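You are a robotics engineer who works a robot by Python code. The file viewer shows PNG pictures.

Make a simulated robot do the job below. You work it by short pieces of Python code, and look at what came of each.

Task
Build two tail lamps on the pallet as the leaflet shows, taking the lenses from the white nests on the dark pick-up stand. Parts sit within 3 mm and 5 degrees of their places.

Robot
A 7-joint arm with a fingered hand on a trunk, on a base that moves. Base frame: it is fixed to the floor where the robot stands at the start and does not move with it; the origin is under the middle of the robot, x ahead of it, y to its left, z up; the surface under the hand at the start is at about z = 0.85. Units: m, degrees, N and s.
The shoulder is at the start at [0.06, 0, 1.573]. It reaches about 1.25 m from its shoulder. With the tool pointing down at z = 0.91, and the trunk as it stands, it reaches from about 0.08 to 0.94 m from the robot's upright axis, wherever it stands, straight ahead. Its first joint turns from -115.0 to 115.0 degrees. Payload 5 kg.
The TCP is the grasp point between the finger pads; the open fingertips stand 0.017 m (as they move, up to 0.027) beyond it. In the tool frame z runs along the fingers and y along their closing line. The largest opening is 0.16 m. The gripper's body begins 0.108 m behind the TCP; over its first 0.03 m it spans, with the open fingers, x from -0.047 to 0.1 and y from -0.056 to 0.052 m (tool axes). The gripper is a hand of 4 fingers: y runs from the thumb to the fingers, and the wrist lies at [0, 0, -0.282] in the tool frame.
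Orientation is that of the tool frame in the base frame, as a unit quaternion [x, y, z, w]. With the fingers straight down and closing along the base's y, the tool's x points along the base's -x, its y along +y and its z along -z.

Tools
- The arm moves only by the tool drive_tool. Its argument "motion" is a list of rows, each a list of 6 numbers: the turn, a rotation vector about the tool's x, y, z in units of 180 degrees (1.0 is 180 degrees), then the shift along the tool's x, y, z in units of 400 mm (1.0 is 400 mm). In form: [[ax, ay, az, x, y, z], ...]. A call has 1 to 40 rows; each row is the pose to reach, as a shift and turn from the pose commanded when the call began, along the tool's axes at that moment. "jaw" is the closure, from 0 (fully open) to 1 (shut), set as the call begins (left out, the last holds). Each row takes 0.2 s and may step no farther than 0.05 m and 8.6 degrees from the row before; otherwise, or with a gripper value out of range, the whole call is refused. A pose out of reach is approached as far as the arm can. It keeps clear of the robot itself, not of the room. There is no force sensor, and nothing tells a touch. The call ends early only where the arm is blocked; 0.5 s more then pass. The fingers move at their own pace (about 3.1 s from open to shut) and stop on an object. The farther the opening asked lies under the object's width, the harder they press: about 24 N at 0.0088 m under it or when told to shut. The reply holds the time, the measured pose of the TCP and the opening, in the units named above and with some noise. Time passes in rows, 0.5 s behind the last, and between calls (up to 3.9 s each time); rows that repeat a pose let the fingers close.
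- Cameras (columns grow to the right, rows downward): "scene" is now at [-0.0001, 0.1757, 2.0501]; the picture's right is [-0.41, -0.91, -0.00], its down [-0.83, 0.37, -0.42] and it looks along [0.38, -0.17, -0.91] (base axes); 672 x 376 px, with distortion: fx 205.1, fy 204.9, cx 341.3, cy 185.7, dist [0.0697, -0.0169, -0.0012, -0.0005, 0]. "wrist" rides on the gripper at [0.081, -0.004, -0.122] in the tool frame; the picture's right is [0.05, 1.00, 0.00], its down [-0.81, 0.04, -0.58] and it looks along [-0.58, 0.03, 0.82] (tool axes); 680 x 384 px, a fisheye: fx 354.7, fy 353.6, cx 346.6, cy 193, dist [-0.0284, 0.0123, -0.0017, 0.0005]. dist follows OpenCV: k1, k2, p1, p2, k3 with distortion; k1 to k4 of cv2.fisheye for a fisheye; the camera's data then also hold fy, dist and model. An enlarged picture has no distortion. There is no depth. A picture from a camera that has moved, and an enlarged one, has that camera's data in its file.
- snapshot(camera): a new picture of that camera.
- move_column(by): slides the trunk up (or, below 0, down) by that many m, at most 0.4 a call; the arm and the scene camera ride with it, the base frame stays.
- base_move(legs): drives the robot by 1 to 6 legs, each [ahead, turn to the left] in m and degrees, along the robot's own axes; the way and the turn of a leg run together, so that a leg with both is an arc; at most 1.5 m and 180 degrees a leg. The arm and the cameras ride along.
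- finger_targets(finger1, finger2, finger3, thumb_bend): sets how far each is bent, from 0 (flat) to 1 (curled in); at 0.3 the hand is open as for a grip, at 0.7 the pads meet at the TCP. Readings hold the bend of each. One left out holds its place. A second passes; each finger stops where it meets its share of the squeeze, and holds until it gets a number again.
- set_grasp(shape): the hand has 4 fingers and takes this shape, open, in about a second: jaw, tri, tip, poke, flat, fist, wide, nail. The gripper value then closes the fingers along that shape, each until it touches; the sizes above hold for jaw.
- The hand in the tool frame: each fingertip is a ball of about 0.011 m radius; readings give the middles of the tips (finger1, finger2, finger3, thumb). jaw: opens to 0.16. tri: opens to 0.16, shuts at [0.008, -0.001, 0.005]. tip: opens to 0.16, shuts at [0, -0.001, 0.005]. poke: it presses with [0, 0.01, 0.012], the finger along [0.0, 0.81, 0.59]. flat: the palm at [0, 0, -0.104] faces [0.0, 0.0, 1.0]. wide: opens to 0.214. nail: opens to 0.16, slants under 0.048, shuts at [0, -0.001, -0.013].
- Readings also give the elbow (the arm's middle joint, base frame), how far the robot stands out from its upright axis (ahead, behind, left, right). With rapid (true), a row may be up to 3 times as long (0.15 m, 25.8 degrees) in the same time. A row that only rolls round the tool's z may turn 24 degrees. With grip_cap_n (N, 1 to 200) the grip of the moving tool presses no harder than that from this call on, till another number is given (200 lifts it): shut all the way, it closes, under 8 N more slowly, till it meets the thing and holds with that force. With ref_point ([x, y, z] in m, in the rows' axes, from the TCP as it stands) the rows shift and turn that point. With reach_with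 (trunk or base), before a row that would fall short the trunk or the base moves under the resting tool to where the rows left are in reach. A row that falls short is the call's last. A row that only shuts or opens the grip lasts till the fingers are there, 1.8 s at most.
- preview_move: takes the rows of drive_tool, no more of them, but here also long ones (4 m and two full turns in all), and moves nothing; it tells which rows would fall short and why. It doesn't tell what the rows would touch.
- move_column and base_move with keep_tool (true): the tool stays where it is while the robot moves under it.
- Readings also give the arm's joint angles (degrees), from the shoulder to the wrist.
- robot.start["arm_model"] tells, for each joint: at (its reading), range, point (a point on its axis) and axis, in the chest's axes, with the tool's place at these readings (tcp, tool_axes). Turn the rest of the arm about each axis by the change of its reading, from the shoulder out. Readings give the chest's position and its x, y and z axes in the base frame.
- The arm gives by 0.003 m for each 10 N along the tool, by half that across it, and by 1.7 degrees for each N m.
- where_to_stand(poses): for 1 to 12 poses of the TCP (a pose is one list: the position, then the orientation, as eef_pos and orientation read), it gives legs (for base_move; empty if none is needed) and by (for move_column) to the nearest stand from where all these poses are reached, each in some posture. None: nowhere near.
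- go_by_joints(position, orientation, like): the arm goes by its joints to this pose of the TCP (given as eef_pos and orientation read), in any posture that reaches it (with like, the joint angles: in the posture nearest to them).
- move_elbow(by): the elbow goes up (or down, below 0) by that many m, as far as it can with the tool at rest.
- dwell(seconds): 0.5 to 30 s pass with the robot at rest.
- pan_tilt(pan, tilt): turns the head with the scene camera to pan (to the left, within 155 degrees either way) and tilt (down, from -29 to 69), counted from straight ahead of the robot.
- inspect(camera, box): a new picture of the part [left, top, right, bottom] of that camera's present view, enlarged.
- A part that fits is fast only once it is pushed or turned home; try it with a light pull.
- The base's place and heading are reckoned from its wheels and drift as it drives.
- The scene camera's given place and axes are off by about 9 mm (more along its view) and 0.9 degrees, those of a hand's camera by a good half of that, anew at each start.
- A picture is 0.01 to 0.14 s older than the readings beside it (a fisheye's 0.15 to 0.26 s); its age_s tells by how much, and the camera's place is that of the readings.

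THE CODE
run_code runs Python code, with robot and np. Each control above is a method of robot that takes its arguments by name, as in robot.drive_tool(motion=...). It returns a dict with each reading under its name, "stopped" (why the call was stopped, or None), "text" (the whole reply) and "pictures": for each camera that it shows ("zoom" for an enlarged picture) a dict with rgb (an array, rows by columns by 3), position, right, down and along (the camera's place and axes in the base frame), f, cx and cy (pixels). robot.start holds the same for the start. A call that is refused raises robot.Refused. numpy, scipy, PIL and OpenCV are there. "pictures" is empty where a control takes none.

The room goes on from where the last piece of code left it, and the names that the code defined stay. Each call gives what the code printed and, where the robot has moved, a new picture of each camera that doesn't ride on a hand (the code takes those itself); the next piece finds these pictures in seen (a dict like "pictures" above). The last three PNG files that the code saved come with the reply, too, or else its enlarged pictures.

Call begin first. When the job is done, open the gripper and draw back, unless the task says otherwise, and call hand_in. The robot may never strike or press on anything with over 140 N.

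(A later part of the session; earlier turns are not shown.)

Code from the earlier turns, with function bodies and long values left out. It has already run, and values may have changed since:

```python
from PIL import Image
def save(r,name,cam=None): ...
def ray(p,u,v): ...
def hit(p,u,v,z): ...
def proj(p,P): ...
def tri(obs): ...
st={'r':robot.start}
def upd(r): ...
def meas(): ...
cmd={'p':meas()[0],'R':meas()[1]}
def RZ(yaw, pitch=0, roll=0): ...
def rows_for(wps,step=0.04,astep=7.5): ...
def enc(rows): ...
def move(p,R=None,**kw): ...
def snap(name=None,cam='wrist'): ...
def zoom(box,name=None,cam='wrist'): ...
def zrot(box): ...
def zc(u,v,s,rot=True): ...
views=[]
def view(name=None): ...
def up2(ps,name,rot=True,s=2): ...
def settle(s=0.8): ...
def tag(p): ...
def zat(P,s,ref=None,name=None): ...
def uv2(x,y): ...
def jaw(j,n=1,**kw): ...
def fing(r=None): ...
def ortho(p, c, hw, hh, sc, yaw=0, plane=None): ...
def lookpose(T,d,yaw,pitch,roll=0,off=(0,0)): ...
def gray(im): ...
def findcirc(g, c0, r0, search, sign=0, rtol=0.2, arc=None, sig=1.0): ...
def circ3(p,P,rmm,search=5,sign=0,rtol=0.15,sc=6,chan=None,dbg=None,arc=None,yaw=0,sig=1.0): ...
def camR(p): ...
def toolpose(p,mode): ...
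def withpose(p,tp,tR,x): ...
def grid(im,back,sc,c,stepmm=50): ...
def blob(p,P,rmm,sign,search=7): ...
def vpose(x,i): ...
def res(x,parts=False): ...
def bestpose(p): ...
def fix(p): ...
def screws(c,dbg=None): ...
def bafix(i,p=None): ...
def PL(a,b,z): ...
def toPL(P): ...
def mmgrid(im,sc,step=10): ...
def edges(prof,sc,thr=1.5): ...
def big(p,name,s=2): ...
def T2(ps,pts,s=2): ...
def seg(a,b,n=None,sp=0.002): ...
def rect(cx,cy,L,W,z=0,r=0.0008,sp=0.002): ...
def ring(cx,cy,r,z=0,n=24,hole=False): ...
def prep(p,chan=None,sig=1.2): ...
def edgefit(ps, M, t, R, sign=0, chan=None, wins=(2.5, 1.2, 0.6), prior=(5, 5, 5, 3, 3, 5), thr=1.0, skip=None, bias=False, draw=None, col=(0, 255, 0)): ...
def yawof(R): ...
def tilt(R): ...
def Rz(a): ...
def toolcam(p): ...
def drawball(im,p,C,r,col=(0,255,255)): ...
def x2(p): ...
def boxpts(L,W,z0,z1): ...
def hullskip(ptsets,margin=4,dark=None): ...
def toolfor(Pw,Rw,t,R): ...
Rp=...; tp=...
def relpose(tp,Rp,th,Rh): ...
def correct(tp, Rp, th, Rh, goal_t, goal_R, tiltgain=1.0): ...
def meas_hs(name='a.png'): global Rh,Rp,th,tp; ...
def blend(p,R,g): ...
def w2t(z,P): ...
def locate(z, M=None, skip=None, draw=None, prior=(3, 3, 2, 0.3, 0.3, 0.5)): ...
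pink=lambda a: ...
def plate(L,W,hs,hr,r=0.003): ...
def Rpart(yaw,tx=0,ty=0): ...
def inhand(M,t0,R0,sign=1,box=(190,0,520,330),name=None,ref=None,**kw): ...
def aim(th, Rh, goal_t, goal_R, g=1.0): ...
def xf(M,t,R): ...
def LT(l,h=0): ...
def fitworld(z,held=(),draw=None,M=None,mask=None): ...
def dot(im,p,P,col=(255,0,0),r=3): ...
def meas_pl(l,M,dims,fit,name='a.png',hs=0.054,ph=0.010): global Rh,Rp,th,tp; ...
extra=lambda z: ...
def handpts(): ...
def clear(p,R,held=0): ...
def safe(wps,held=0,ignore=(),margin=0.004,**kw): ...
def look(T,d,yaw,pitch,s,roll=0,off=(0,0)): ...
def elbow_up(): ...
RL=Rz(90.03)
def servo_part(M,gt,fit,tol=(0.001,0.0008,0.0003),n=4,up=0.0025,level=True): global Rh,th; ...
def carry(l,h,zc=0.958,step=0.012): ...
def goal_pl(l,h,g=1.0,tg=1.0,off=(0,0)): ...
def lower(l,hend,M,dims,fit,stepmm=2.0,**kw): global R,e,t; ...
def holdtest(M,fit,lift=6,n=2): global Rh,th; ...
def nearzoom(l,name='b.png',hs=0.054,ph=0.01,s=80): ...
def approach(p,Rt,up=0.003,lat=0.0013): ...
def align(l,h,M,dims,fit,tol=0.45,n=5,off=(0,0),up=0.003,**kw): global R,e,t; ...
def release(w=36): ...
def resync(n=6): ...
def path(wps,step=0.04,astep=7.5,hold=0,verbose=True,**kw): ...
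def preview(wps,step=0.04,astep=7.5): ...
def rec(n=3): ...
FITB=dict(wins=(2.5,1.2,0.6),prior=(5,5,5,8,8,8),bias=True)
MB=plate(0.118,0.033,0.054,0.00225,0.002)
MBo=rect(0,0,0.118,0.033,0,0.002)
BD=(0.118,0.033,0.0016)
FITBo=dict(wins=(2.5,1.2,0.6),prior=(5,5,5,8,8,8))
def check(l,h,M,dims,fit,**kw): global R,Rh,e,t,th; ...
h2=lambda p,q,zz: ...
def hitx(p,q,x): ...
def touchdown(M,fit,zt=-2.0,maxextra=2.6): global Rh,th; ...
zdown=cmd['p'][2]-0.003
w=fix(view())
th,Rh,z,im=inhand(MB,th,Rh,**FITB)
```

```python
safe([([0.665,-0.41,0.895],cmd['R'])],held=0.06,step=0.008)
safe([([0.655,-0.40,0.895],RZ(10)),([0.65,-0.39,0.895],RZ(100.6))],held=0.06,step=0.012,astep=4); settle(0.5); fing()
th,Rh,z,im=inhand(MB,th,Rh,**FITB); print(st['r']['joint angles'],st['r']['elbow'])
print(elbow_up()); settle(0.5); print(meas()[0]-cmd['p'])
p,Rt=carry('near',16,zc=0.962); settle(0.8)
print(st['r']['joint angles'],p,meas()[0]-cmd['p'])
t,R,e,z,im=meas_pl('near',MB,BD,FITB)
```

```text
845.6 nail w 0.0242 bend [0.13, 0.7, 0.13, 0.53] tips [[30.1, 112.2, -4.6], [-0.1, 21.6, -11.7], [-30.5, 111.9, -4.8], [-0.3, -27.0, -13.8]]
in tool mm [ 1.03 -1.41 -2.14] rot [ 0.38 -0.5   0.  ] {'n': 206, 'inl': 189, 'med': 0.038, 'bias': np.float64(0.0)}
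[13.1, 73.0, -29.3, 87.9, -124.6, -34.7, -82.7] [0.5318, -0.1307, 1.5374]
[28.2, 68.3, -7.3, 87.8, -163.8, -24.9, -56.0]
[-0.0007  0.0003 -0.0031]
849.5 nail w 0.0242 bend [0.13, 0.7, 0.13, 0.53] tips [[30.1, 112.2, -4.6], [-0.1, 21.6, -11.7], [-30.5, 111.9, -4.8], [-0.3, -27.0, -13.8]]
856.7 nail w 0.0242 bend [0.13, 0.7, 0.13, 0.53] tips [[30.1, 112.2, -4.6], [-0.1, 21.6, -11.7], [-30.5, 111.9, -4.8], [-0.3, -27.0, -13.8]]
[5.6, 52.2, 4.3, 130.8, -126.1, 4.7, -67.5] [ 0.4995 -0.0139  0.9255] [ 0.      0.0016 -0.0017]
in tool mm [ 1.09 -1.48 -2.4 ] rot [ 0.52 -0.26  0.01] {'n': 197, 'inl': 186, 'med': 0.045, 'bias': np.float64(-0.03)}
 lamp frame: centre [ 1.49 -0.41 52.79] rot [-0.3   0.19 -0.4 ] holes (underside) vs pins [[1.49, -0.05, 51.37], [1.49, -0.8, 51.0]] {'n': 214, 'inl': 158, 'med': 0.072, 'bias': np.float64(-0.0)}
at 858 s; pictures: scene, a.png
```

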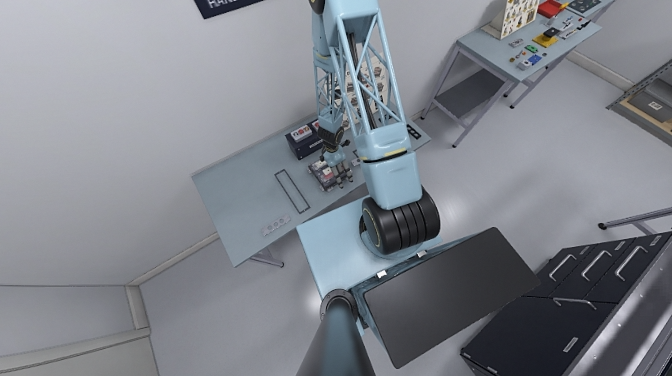

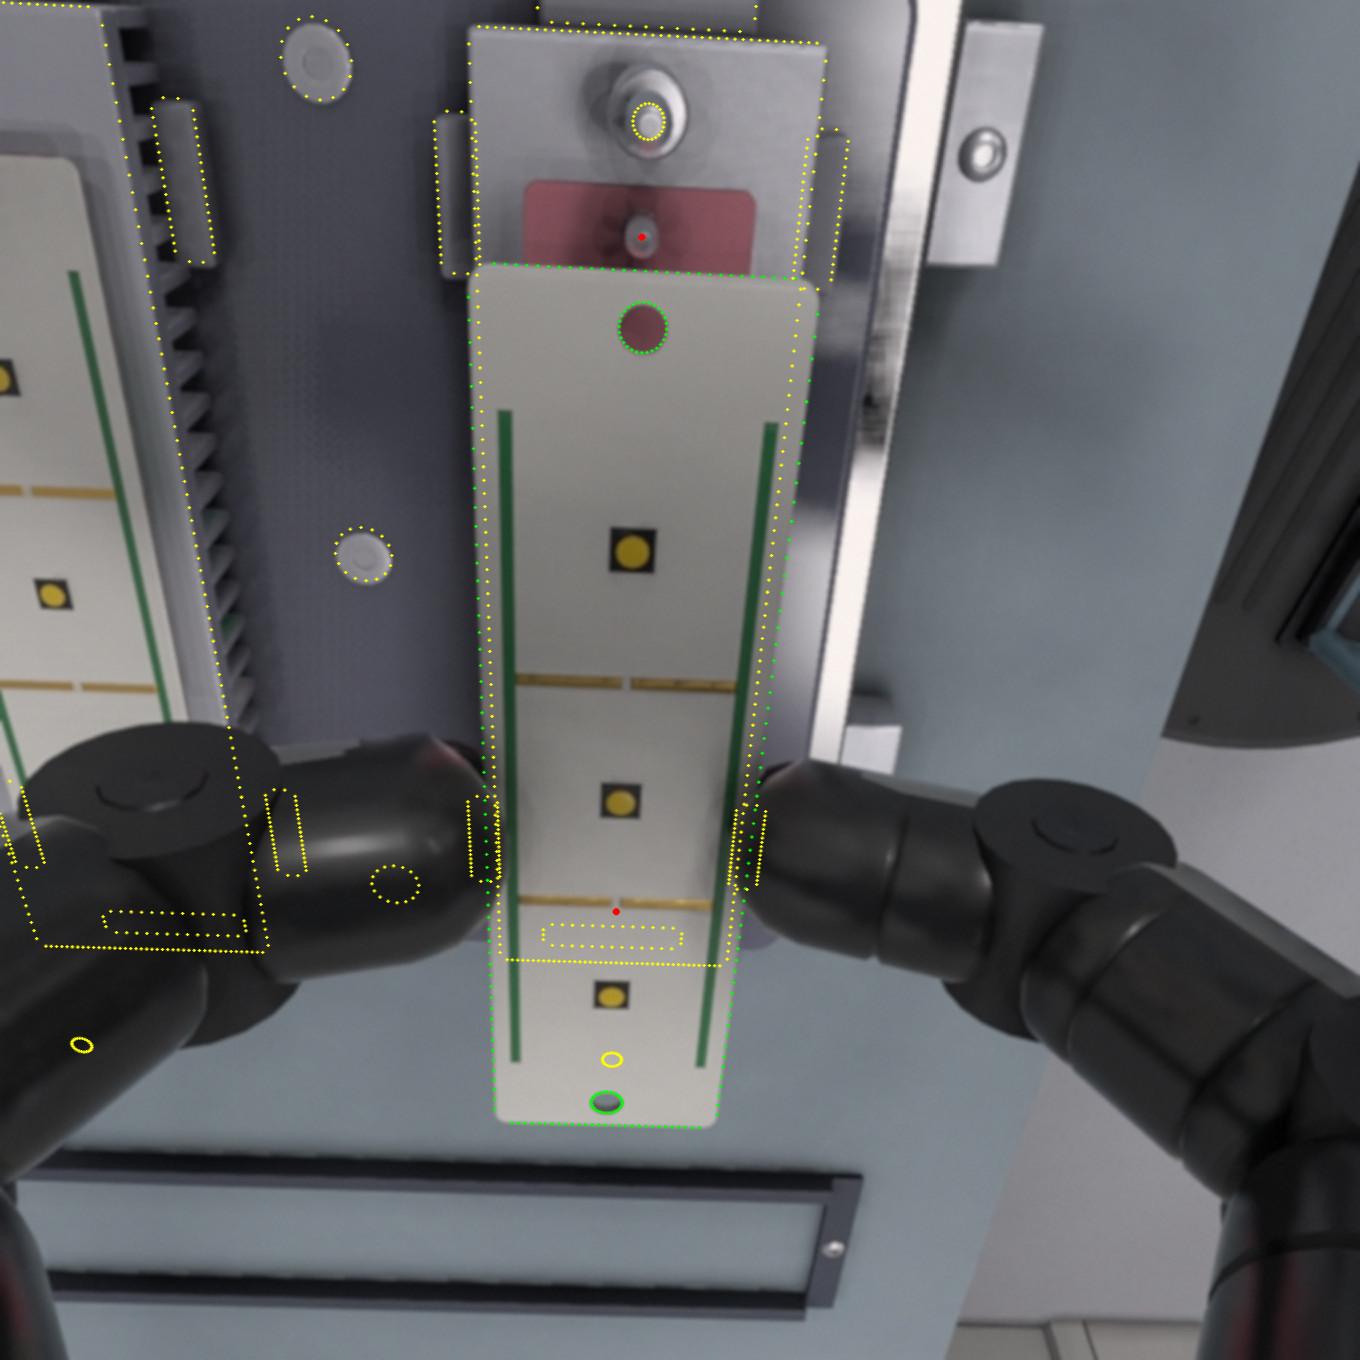

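```python
p,Rt=goal_pl('near',15.5); path([([p[0],p[1],cmd['p'][2]],Rt),(p,Rt)],step=0.008,verbose=False); settle(0.7)
t,R,e,z,im=meas_pl('near',MB,BD,FITB)
print(align('near',13.6,MB,BD,FITB,tol=0.4,off=(0.4,0.1))); print(st['r']['joint angles'])
nearzoom('near')
```

```text
in tool mm [ 0.88 -1.46 -1.95] rot [ 0.56 -0.45  0.01] {'n': 201, 'inl': 185, 'med': 0.043, 'bias': np.float64(0.02)}
 lamp frame: centre [ 0.67 -0.26 16.04] rot [-0.16 -0.13 -0.4 ] holes (underside) vs pins [[0.68, 0.12, 14.32], [0.68, -0.64, 14.56]] {'n': 321, 'inl': 197, 'med': 0.095, 'bias': np.float64(0.0)}
in tool mm [ 0.95 -1.47 -2.12] rot [ 0.57 -0.35  0.02] {'n': 206, 'inl': 190, 'med': 0.05, 'bias': np.float64(-0.0)}
 lamp frame: centre [ 0.77 -0.71 12.75] rot [-0.06 -0.    0.09] holes (underside) vs pins [[0.77, -0.8, 11.15], [0.77, -0.63, 11.15]] {'n': 304, 'inl': 199, 'med': 0.101, 'bias': np.float64(-0.0)}
in tool mm [ 0.89 -1.47 -1.99] rot [ 0.6  -0.41  0.01] {'n': 204, 'inl': 188, 'med': 0.053, 'bias': np.float64(0.01)}
 lamp frame: centre [ 0.05 -0.02 13.71] rot [-0.12 -0.15  0.14] holes (underside) vs pins [[0.05, -0.16, 11.97], [0.05, 0.1, 12.26]] {'n': 287, 'inl': 200, 'med': 0.101, 'bias': np.float64(0.0)}
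in tool mm [ 0.89 -1.44 -2.03] rot [ 0.51 -0.4  -0.05] {'n': 194, 'inl': 180, 'med': 0.042, 'bias': np.float64(0.02)}
 lamp frame: centre [-0.1   1.2  13.83] rot [ 0.05 -0.07  0.15] holes (underside) vs pins [[-0.1, 1.06, 12.16], [-0.1, 1.35, 12.3]] {'n': 296, 'inl': 196, 'med': 0.102, 'bias': np.float64(-0.0)}
in tool mm [ 0.89 -1.46 -2.01] rot [ 0.56 -0.39  0.  ] {'n': 203, 'inl': 186, 'med': 0.046, 'bias': np.float64(0.01)}
 lamp frame: centre [ 1.5  -0.43 13.08] rot [ 0.3   0.37 -0.4 ] holes (underside) vs pins [[1.49, -0.05, 11.83], [1.49, -0.8, 11.14]] {'n': 310, 'inl': 196, 'med': 0.107, 'bias': np.float64(0.0)}
in tool mm [ 0.86 -1.46 -1.99] rot [ 0.59 -0.4   0.01] {'n': 204, 'inl': 187, 'med': 0.064, 'bias': np.float64(0.02)}
 lamp frame: centre [-0.35  0.36 13.78] rot [-0.1  -0.09 -0.1 ] holes (underside) vs pins [[-0.35, 0.45, 12.1], [-0.35, 0.26, 12.27]] {'n': 303, 'inl': 205, 'med': 0.094, 'bias': np.float64(-0.0)}
False
[9.0, 57.4, 7.3, 128.4, -127.5, 8.1, -68.1]
at 869 s; pictures: scene, a.png, b.png
```

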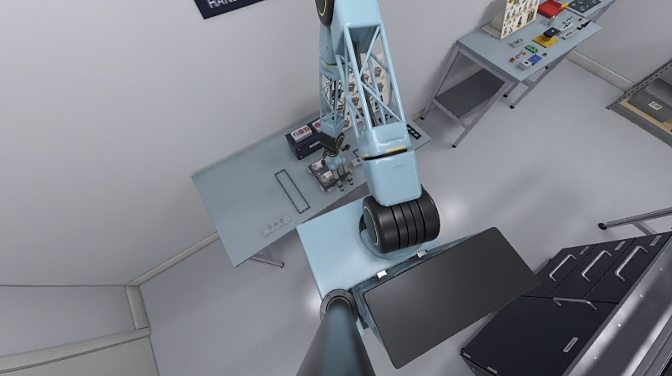

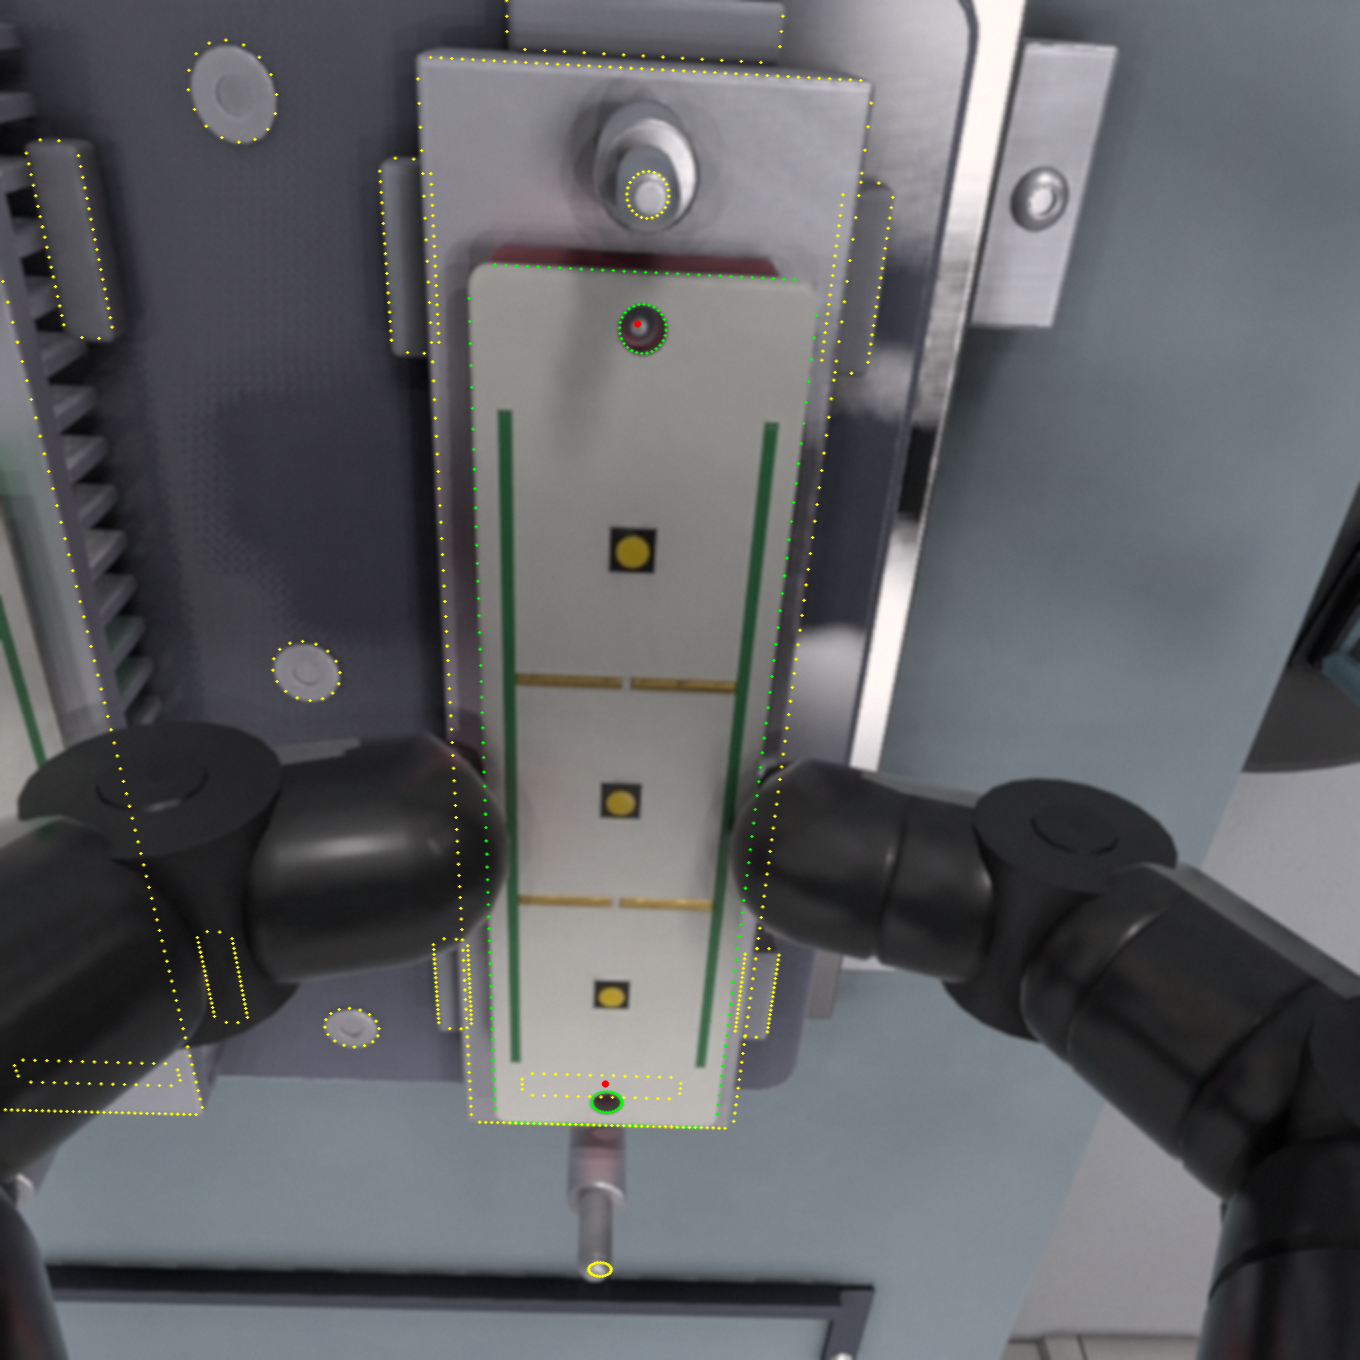

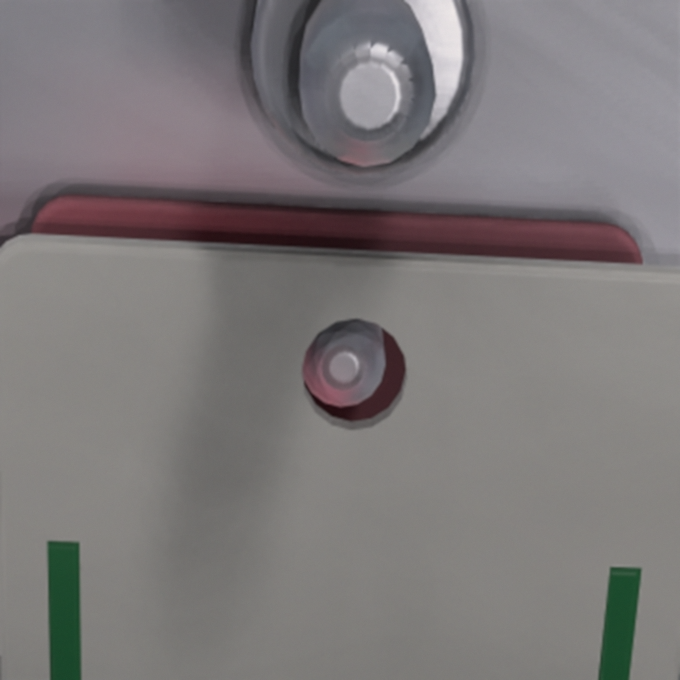

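```python
ok=lower('near',3.4,MBo,BD,FITBo); print(ok); nearzoom('near')
```

```text
in tool mm [ 0.95 -1.46 -2.08] rot [ 0.51 -0.4  -0.01] {'n': 150, 'inl': 143, 'med': 0.042, 'bias': np.float64(-0.0)}
 lamp frame: centre [-0.32  0.11 12.2 ] rot [-0.03 -0.13 -0.07] holes (underside) vs pins [[-0.32, 0.18, 10.48], [-0.32, 0.05, 10.73]] {'n': 294, 'inl': 209, 'med': 0.09, 'bias': np.float64(0.0)}
in tool mm [ 0.94 -1.49 -2.09] rot [ 0.19 -2.43  0.01] {'n': 152, 'inl': 145, 'med': 0.041, 'bias': np.float64(-0.0)}
 lamp frame: centre [0.17 0.39 9.6 ] rot [ 0.37 -2.22 -0.03] holes (underside) vs pins [[0.27, 0.43, 5.91], [0.19, 0.37, 10.1]] {'n': 308, 'inl': 222, 'med': 0.1, 'bias': np.float64(0.0)}
contact
871.0 nail w 0.0242 bend [0.13, 0.7, 0.13, 0.53] tips [[30.1, 112.2, -4.6], [-0.1, 21.6, -11.7], [-30.5, 111.9, -4.8], [-0.3, -27.0, -13.8]]
False
at 871 s; pictures: scene, a.png, b.png
```

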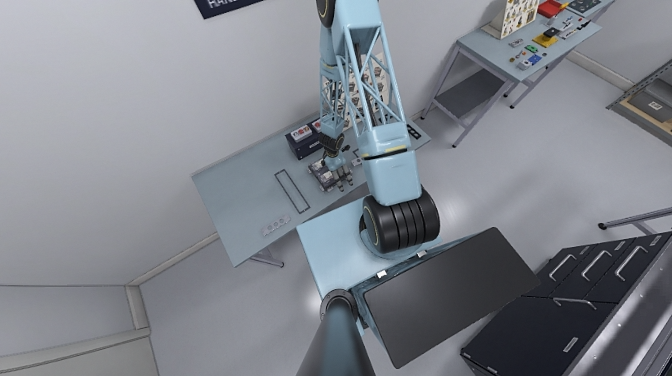

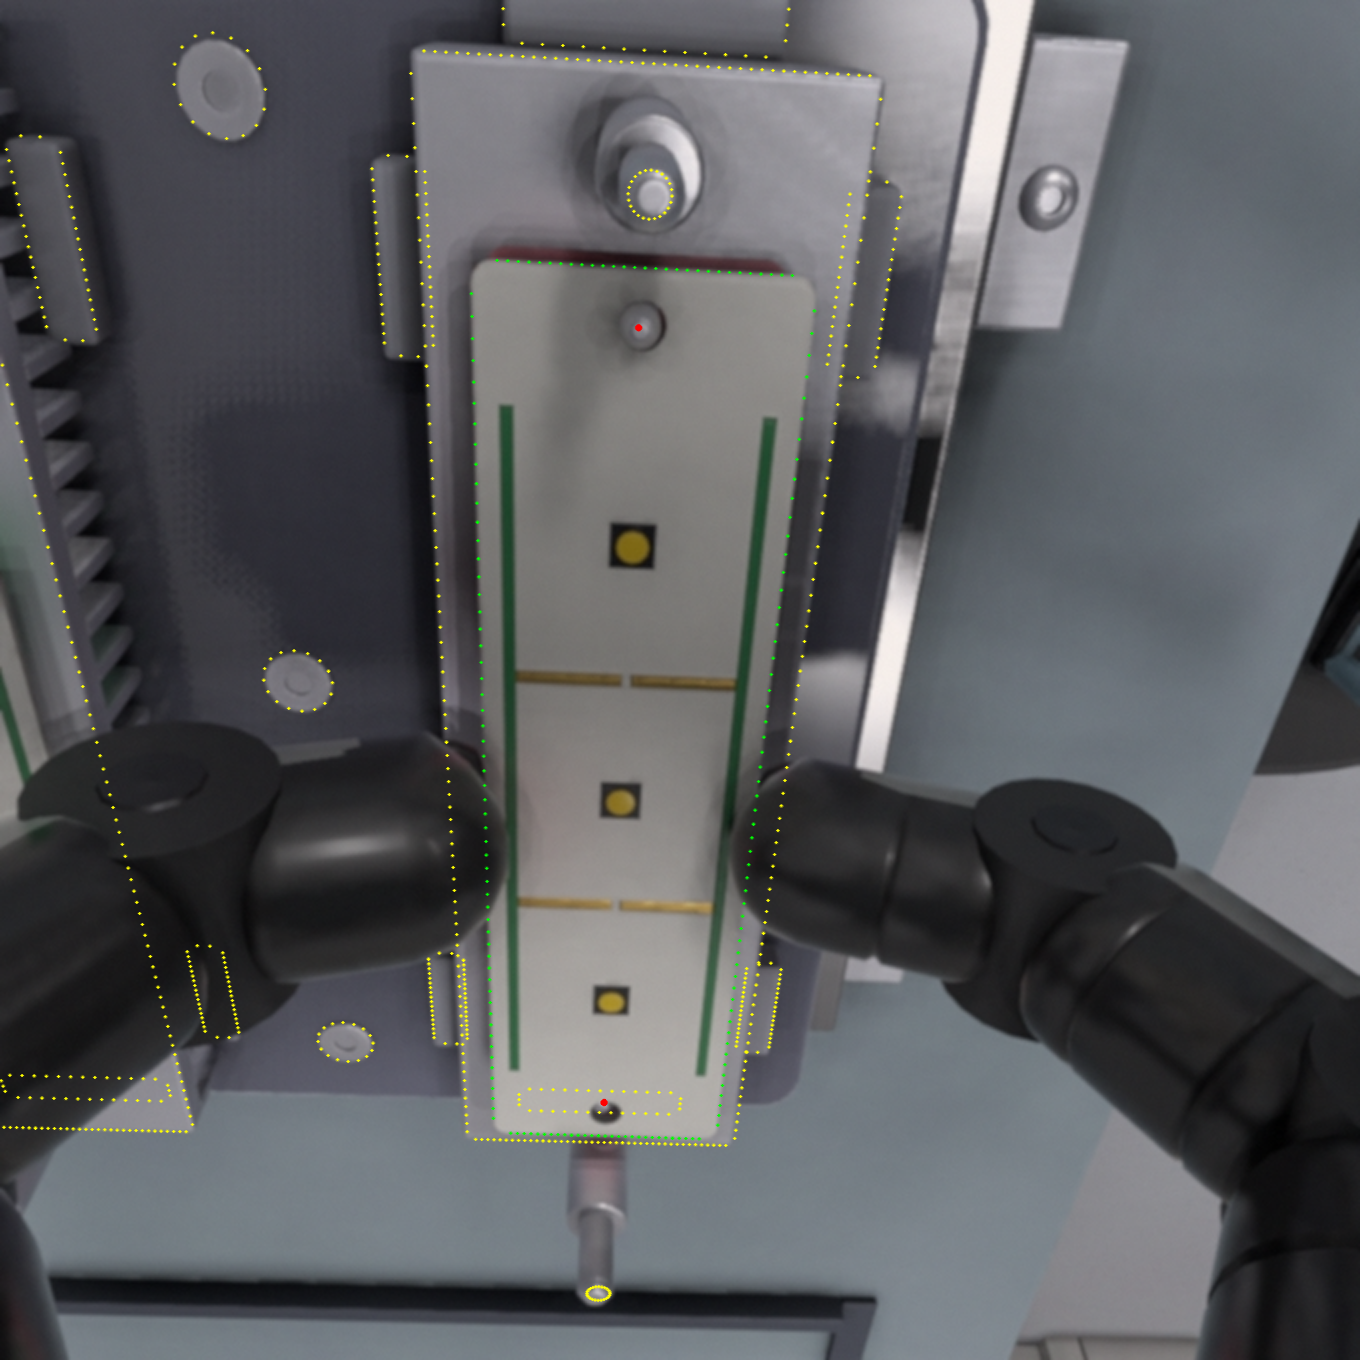

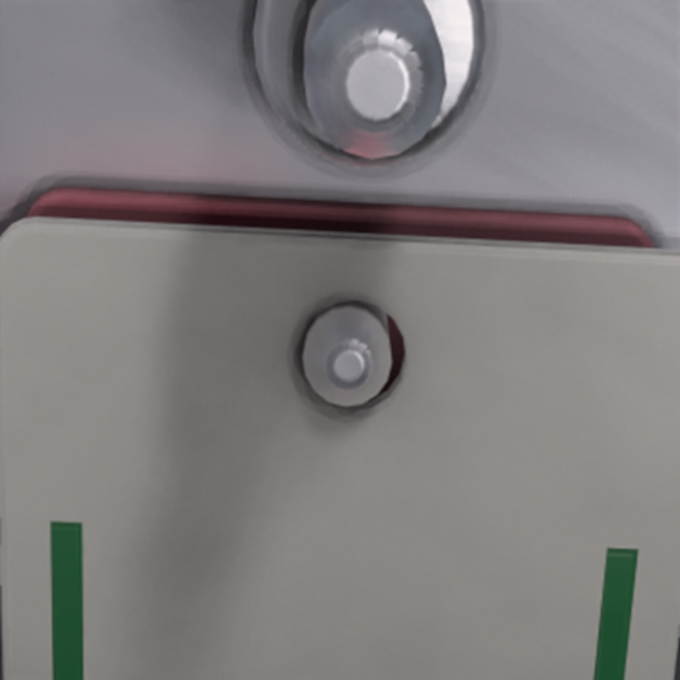

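```python
def farzoom(l,name='b.png',hs=0.054,ph=0.01,s=50):
    u,v=proj(toolcam(views[0]),Rp.apply(RL.apply([hs,0,ph])+LT(l))+tp)[0]; v=min(v,384-s/2); q=zoom([u-s/2,v-s/2,u+s/2,v+s/2]); big(q,name,1); return q
q=farzoom('near',s=40)
```

```text
at 871 s; pictures: b.png
```

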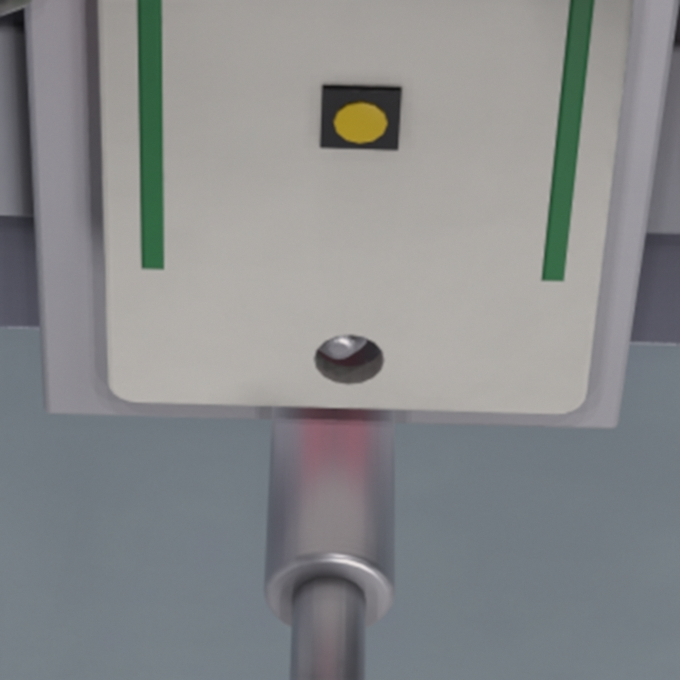

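```python
move(cmd['p']+cmd['R'].apply([0,-0.0006,0.0012]),verbose=False); settle(0.6)
t,R,e,z,im=meas_pl('near',MBo,BD,FITBo); q=farzoom('near',s=40); nearzoom('near','c.png')
```

```text
in tool mm [ 0.92 -1.51 -2.07] rot [ 0.08 -3.06  0.02] {'n': 156, 'inl': 145, 'med': 0.039, 'bias': np.float64(-0.0)}
 lamp frame: centre [ 0.14 -0.07  8.23] rot [ 0.49 -2.87 -0.05] holes (underside) vs pins [[0.29, 0.0, 3.93], [0.15, -0.11, 9.34]] {'n': 332, 'inl': 235, 'med': 0.097, 'bias': np.float64(0.0)}
at 872 s; pictures: scene, a.png, b.png, c.png
```

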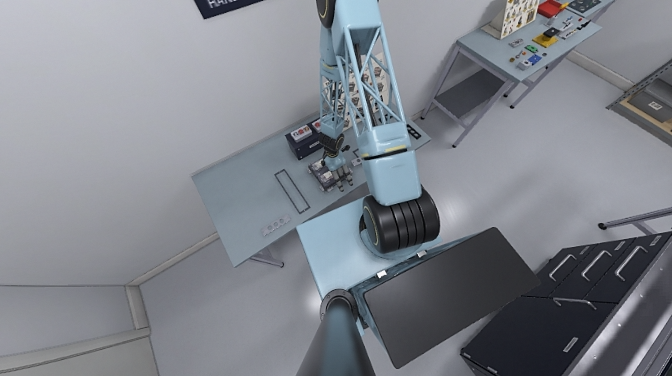

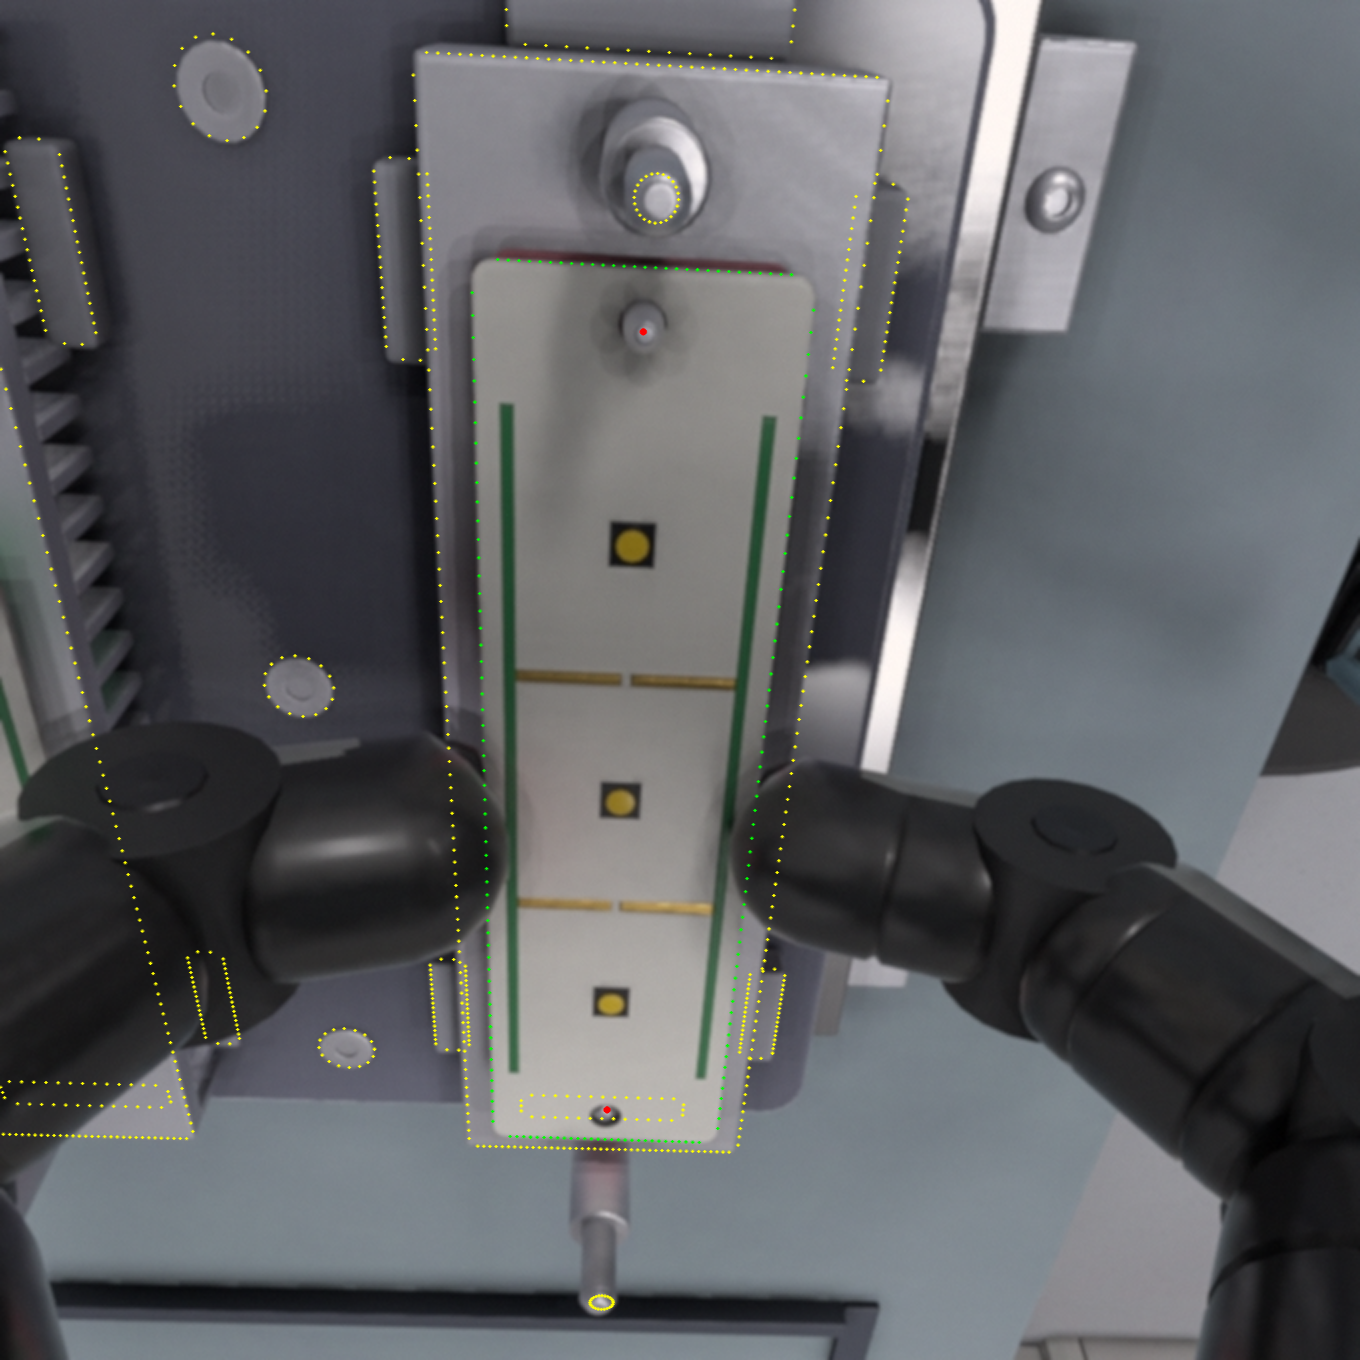

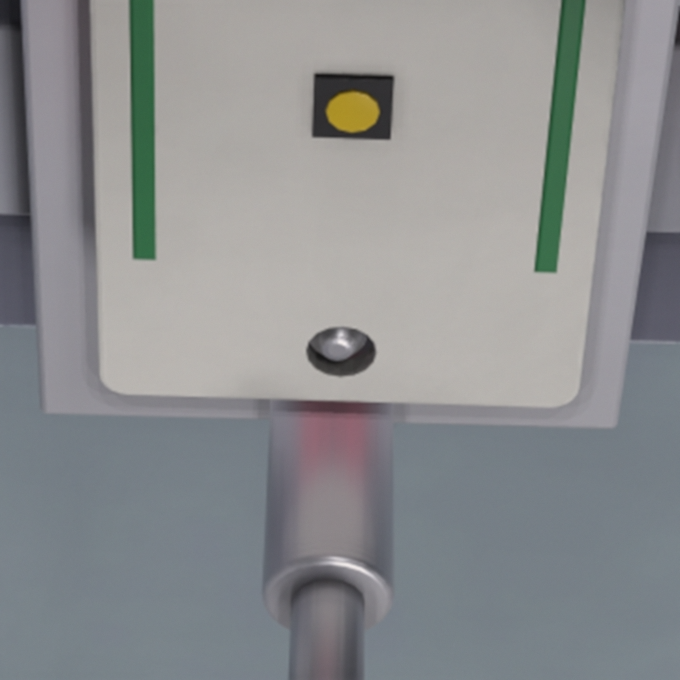

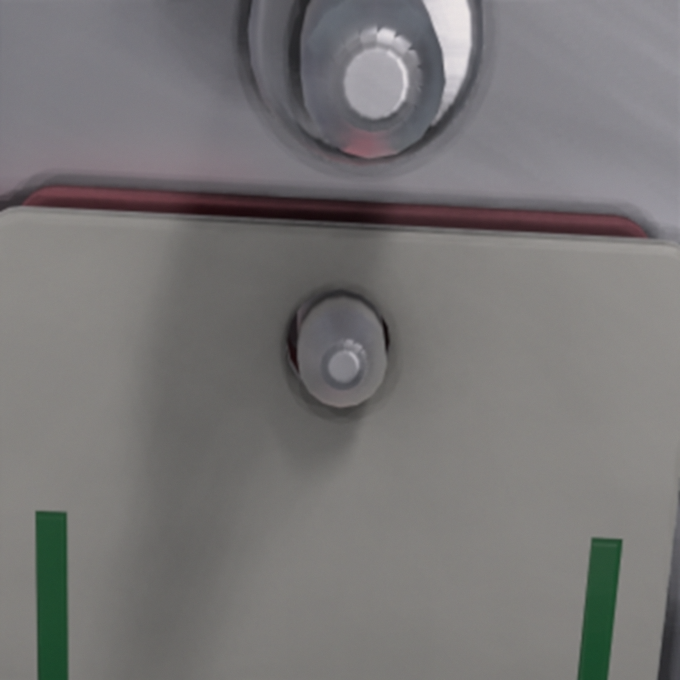

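```python
move(cmd['p']+cmd['R'].apply([-0.0002,0,0.0014]),verbose=False); settle(0.6)
t,R,e,z,im=meas_pl('near',MBo,BD,FITBo); q=farzoom('near',s=40)
```

```text
in tool mm [ 0.88 -1.51 -2.03] rot [ 0.11 -3.04  0.03] {'n': 155, 'inl': 144, 'med': 0.038, 'bias': np.float64(-0.0)}
 lamp frame: centre [ 0.18 -0.23  7.11] rot [ 0.52 -2.86 -0.07] holes (underside) vs pins [[0.33, -0.14, 2.82], [0.19, -0.29, 8.21]] {'n': 332, 'inl': 242, 'med': 0.094, 'bias': np.float64(0.0)}
at 873 s; pictures: scene, a.png, b.png
```

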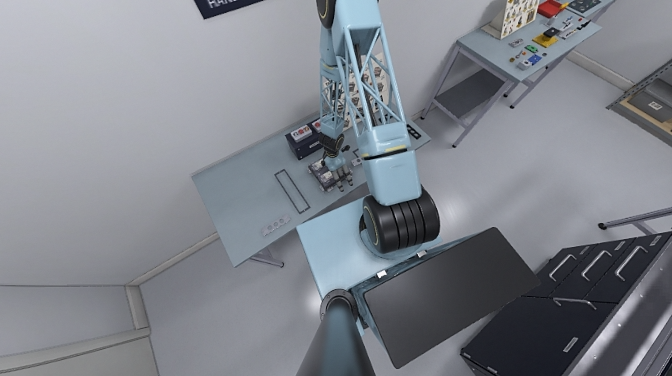

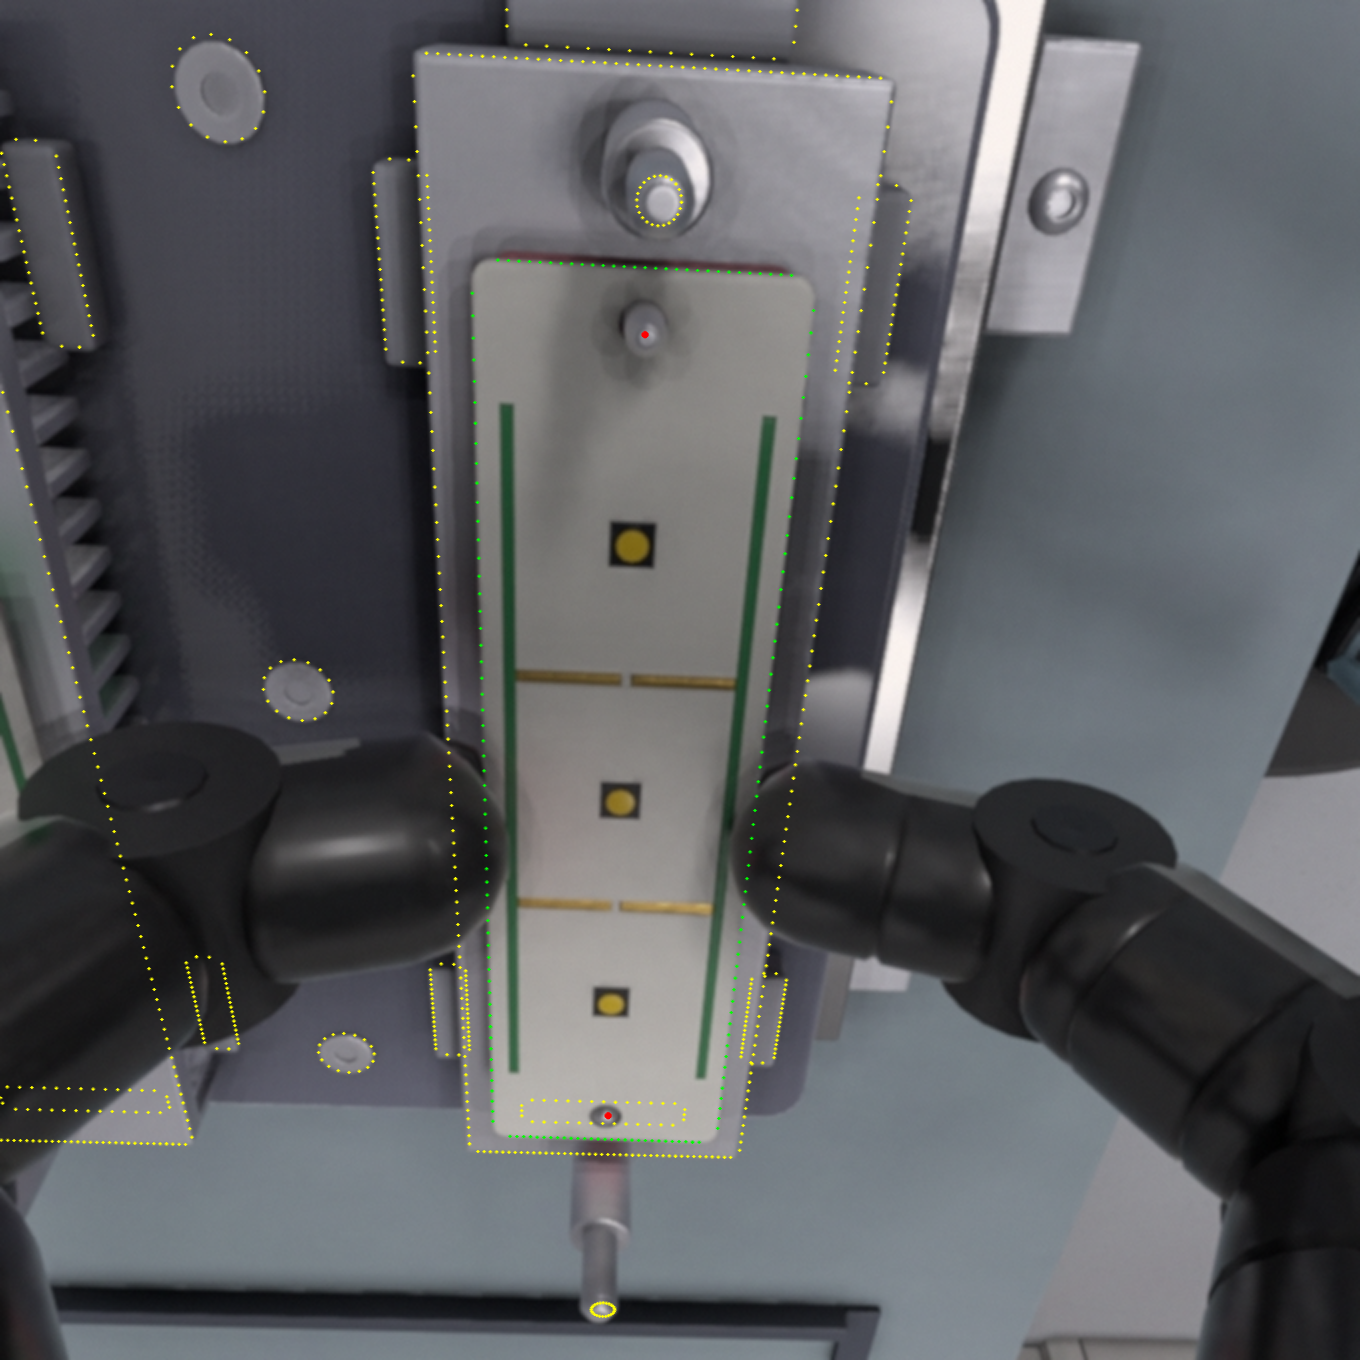

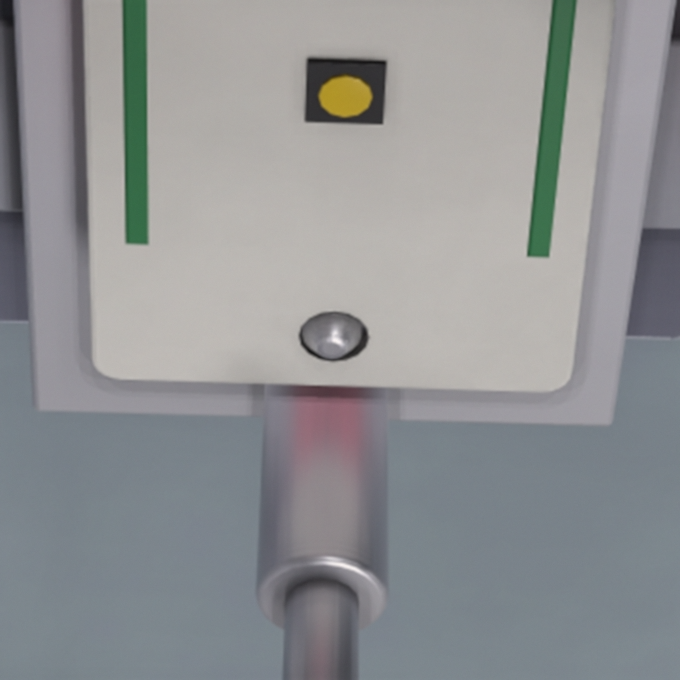

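```python
for k in range(3):
    move(cmd['p']+[0,0,-0.0013],verbose=False); settle(0.5)
    t,R,e,z,im=meas_pl('near',MBo,BD,FITBo)
release(38)
z,im=check('near',2.6,MBo,BD,FITBo)
```

```text
in tool mm [ 0.81 -1.5  -1.99] rot [ 0.17 -3.04  0.03] {'n': 158, 'inl': 144, 'med': 0.04, 'bias': np.float64(-0.0)}
 lamp frame: centre [ 0.28 -0.25  6.04] rot [ 0.47 -2.79 -0.07] holes (underside) vs pins [[0.42, -0.16, 1.81], [0.3, -0.32, 7.07]] {'n': 327, 'inl': 245, 'med': 0.095, 'bias': np.float64(-0.0)}
in tool mm [ 0.75 -1.48 -1.91] rot [ 0.42 -1.97  0.08] {'n': 153, 'inl': 141, 'med': 0.038, 'bias': np.float64(-0.0)}
 lamp frame: centre [ 0.36 -0.35  4.34] rot [ 0.23 -1.72 -0.1 ] holes (underside) vs pins [[0.44, -0.24, 1.12], [0.39, -0.44, 4.36]] {'n': 331, 'inl': 248, 'med': 0.102, 'bias': np.float64(-0.0)}
in tool mm [ 0.7  -1.45 -1.79] rot [ 0.65 -0.51  0.1 ] {'n': 152, 'inl': 143, 'med': 0.035, 'bias': np.float64(-0.0)}
 lamp frame: centre [ 0.48 -0.39  2.63] rot [ 0.02 -0.29 -0.11] holes (underside) vs pins [[0.49, -0.28, 0.76], [0.48, -0.49, 1.31]] {'n': 344, 'inl': 254, 'med': 0.101, 'bias': np.float64(-0.0)}
878.6 nail w 0.0376 bend [0.06, 0.65, 0.02, 0.5] tips [[29.9, 118.1, -8.7], [-0.2, 28.8, -11.4], [-30.3, 123.0, -14.0], [0.6, -32.1, -14.1]]
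in tool mm [-0.58 -1.38 45.09] rot [ 1.07 -0.65  0.12] {'n': 153, 'inl': 131, 'med': 0.068, 'bias': np.float64(-0.0)}
 lamp frame: centre [ 0.83 -0.07  2.13] rot [-0.57 -0.38  0.09] holes (underside) vs pins [[0.84, -0.17, 0.17], [0.84, -0.0, 0.88]] {'n': 416, 'inl': 290, 'med': 0.098, 'bias': np.float64(0.0)}
at 881 s; pictures: scene, a.png
```

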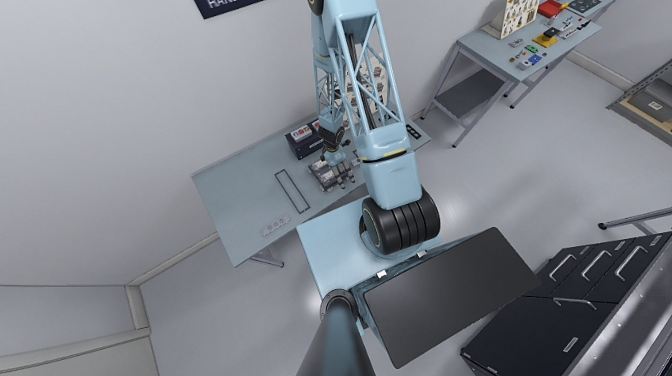

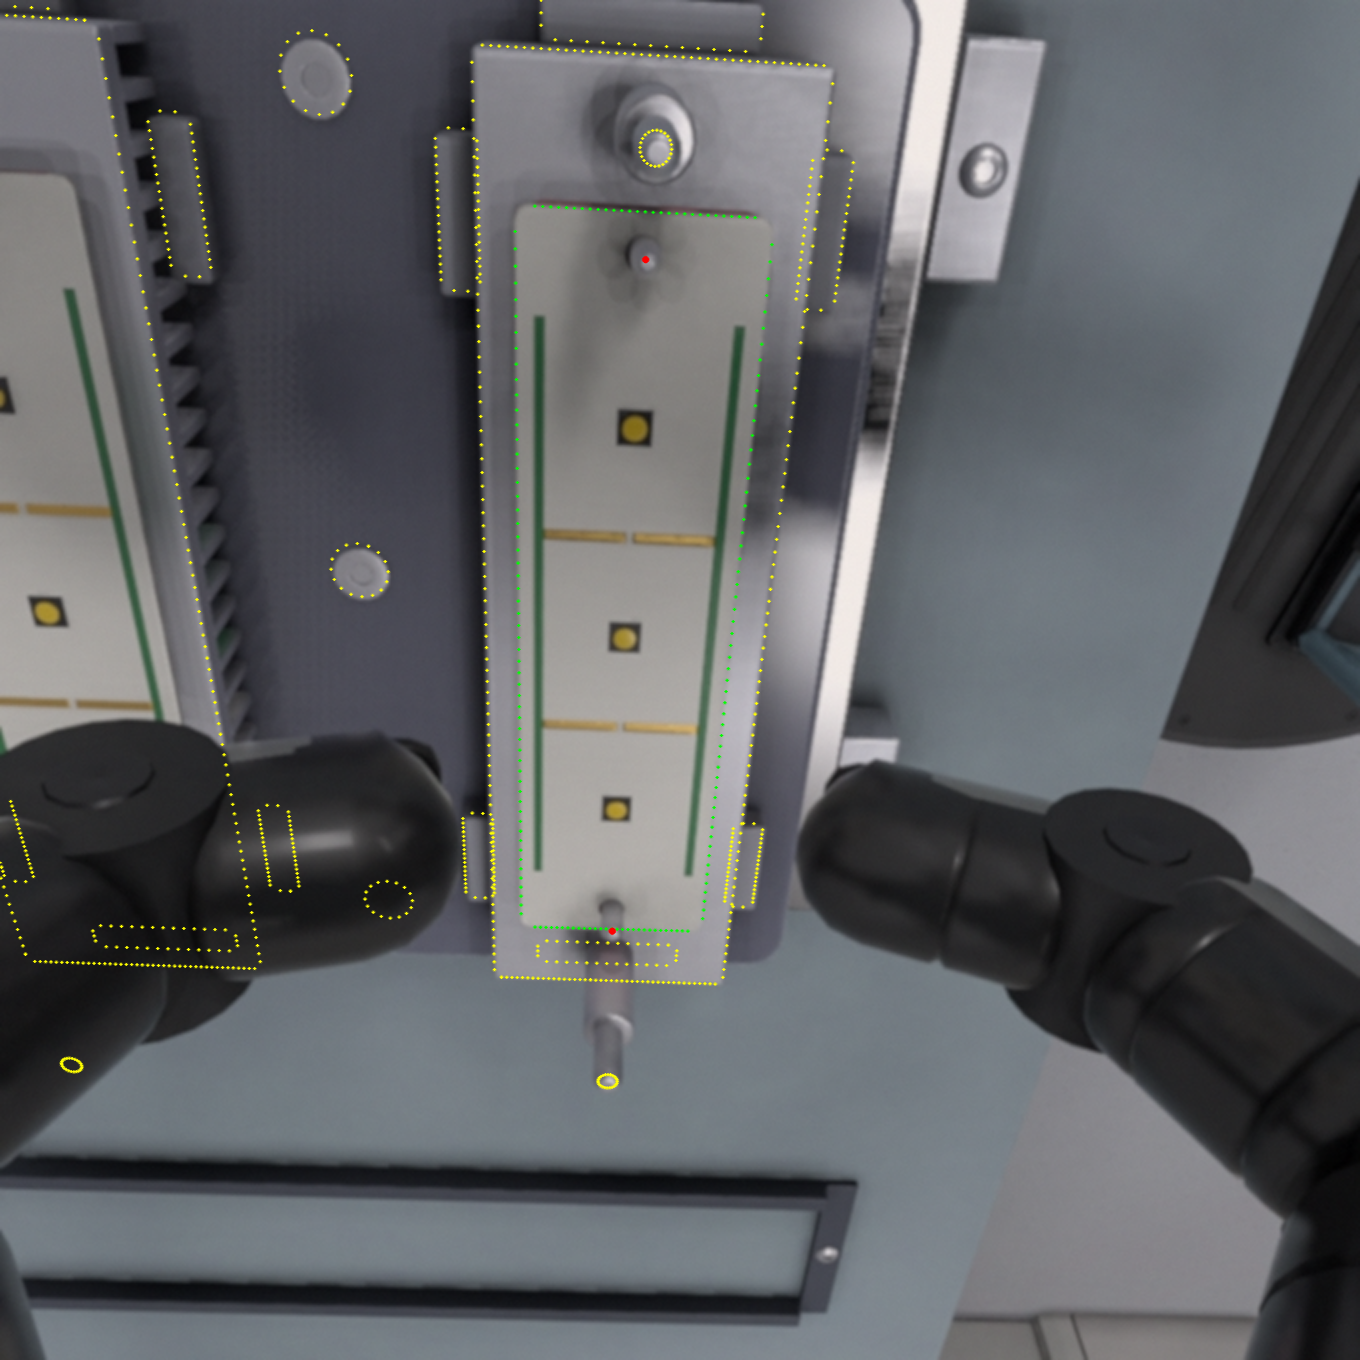

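```python
safe([([0.52,-0.03,1.0],RZ(100.6)),([0.58,-0.33,1.02],RZ(100.6)),([0.60,-0.38,1.04],RZ(12))])
LC=np.array([0.895,-0.36,0.98])
p,R=lookpose(LC,0.36,12,28); print(p,preview([(p,R)])[:80],clear(p,R))
safe([(p,R)]); settle(0.8); print(st['r']['joint angles'])
wl=fix(view()); Image.fromarray(x2(wl)[::-1,::-1]).save('a.png')
```

```text
[ 0.708  -0.4066  1.0721] every row is in reach
fingertips at the last pose, as now bent (base frame): [[0 {'pallet': 0.23139304683734857, 'stand': 0.17526611149299637, 'table': 0.20547647687816495, 'leaflet': 0.18466855348536232}
[22.5, 55.1, -24.0, 99.5, -95.5, -39.0, -30.1]
at 888 s; pictures: scene, a.png
```

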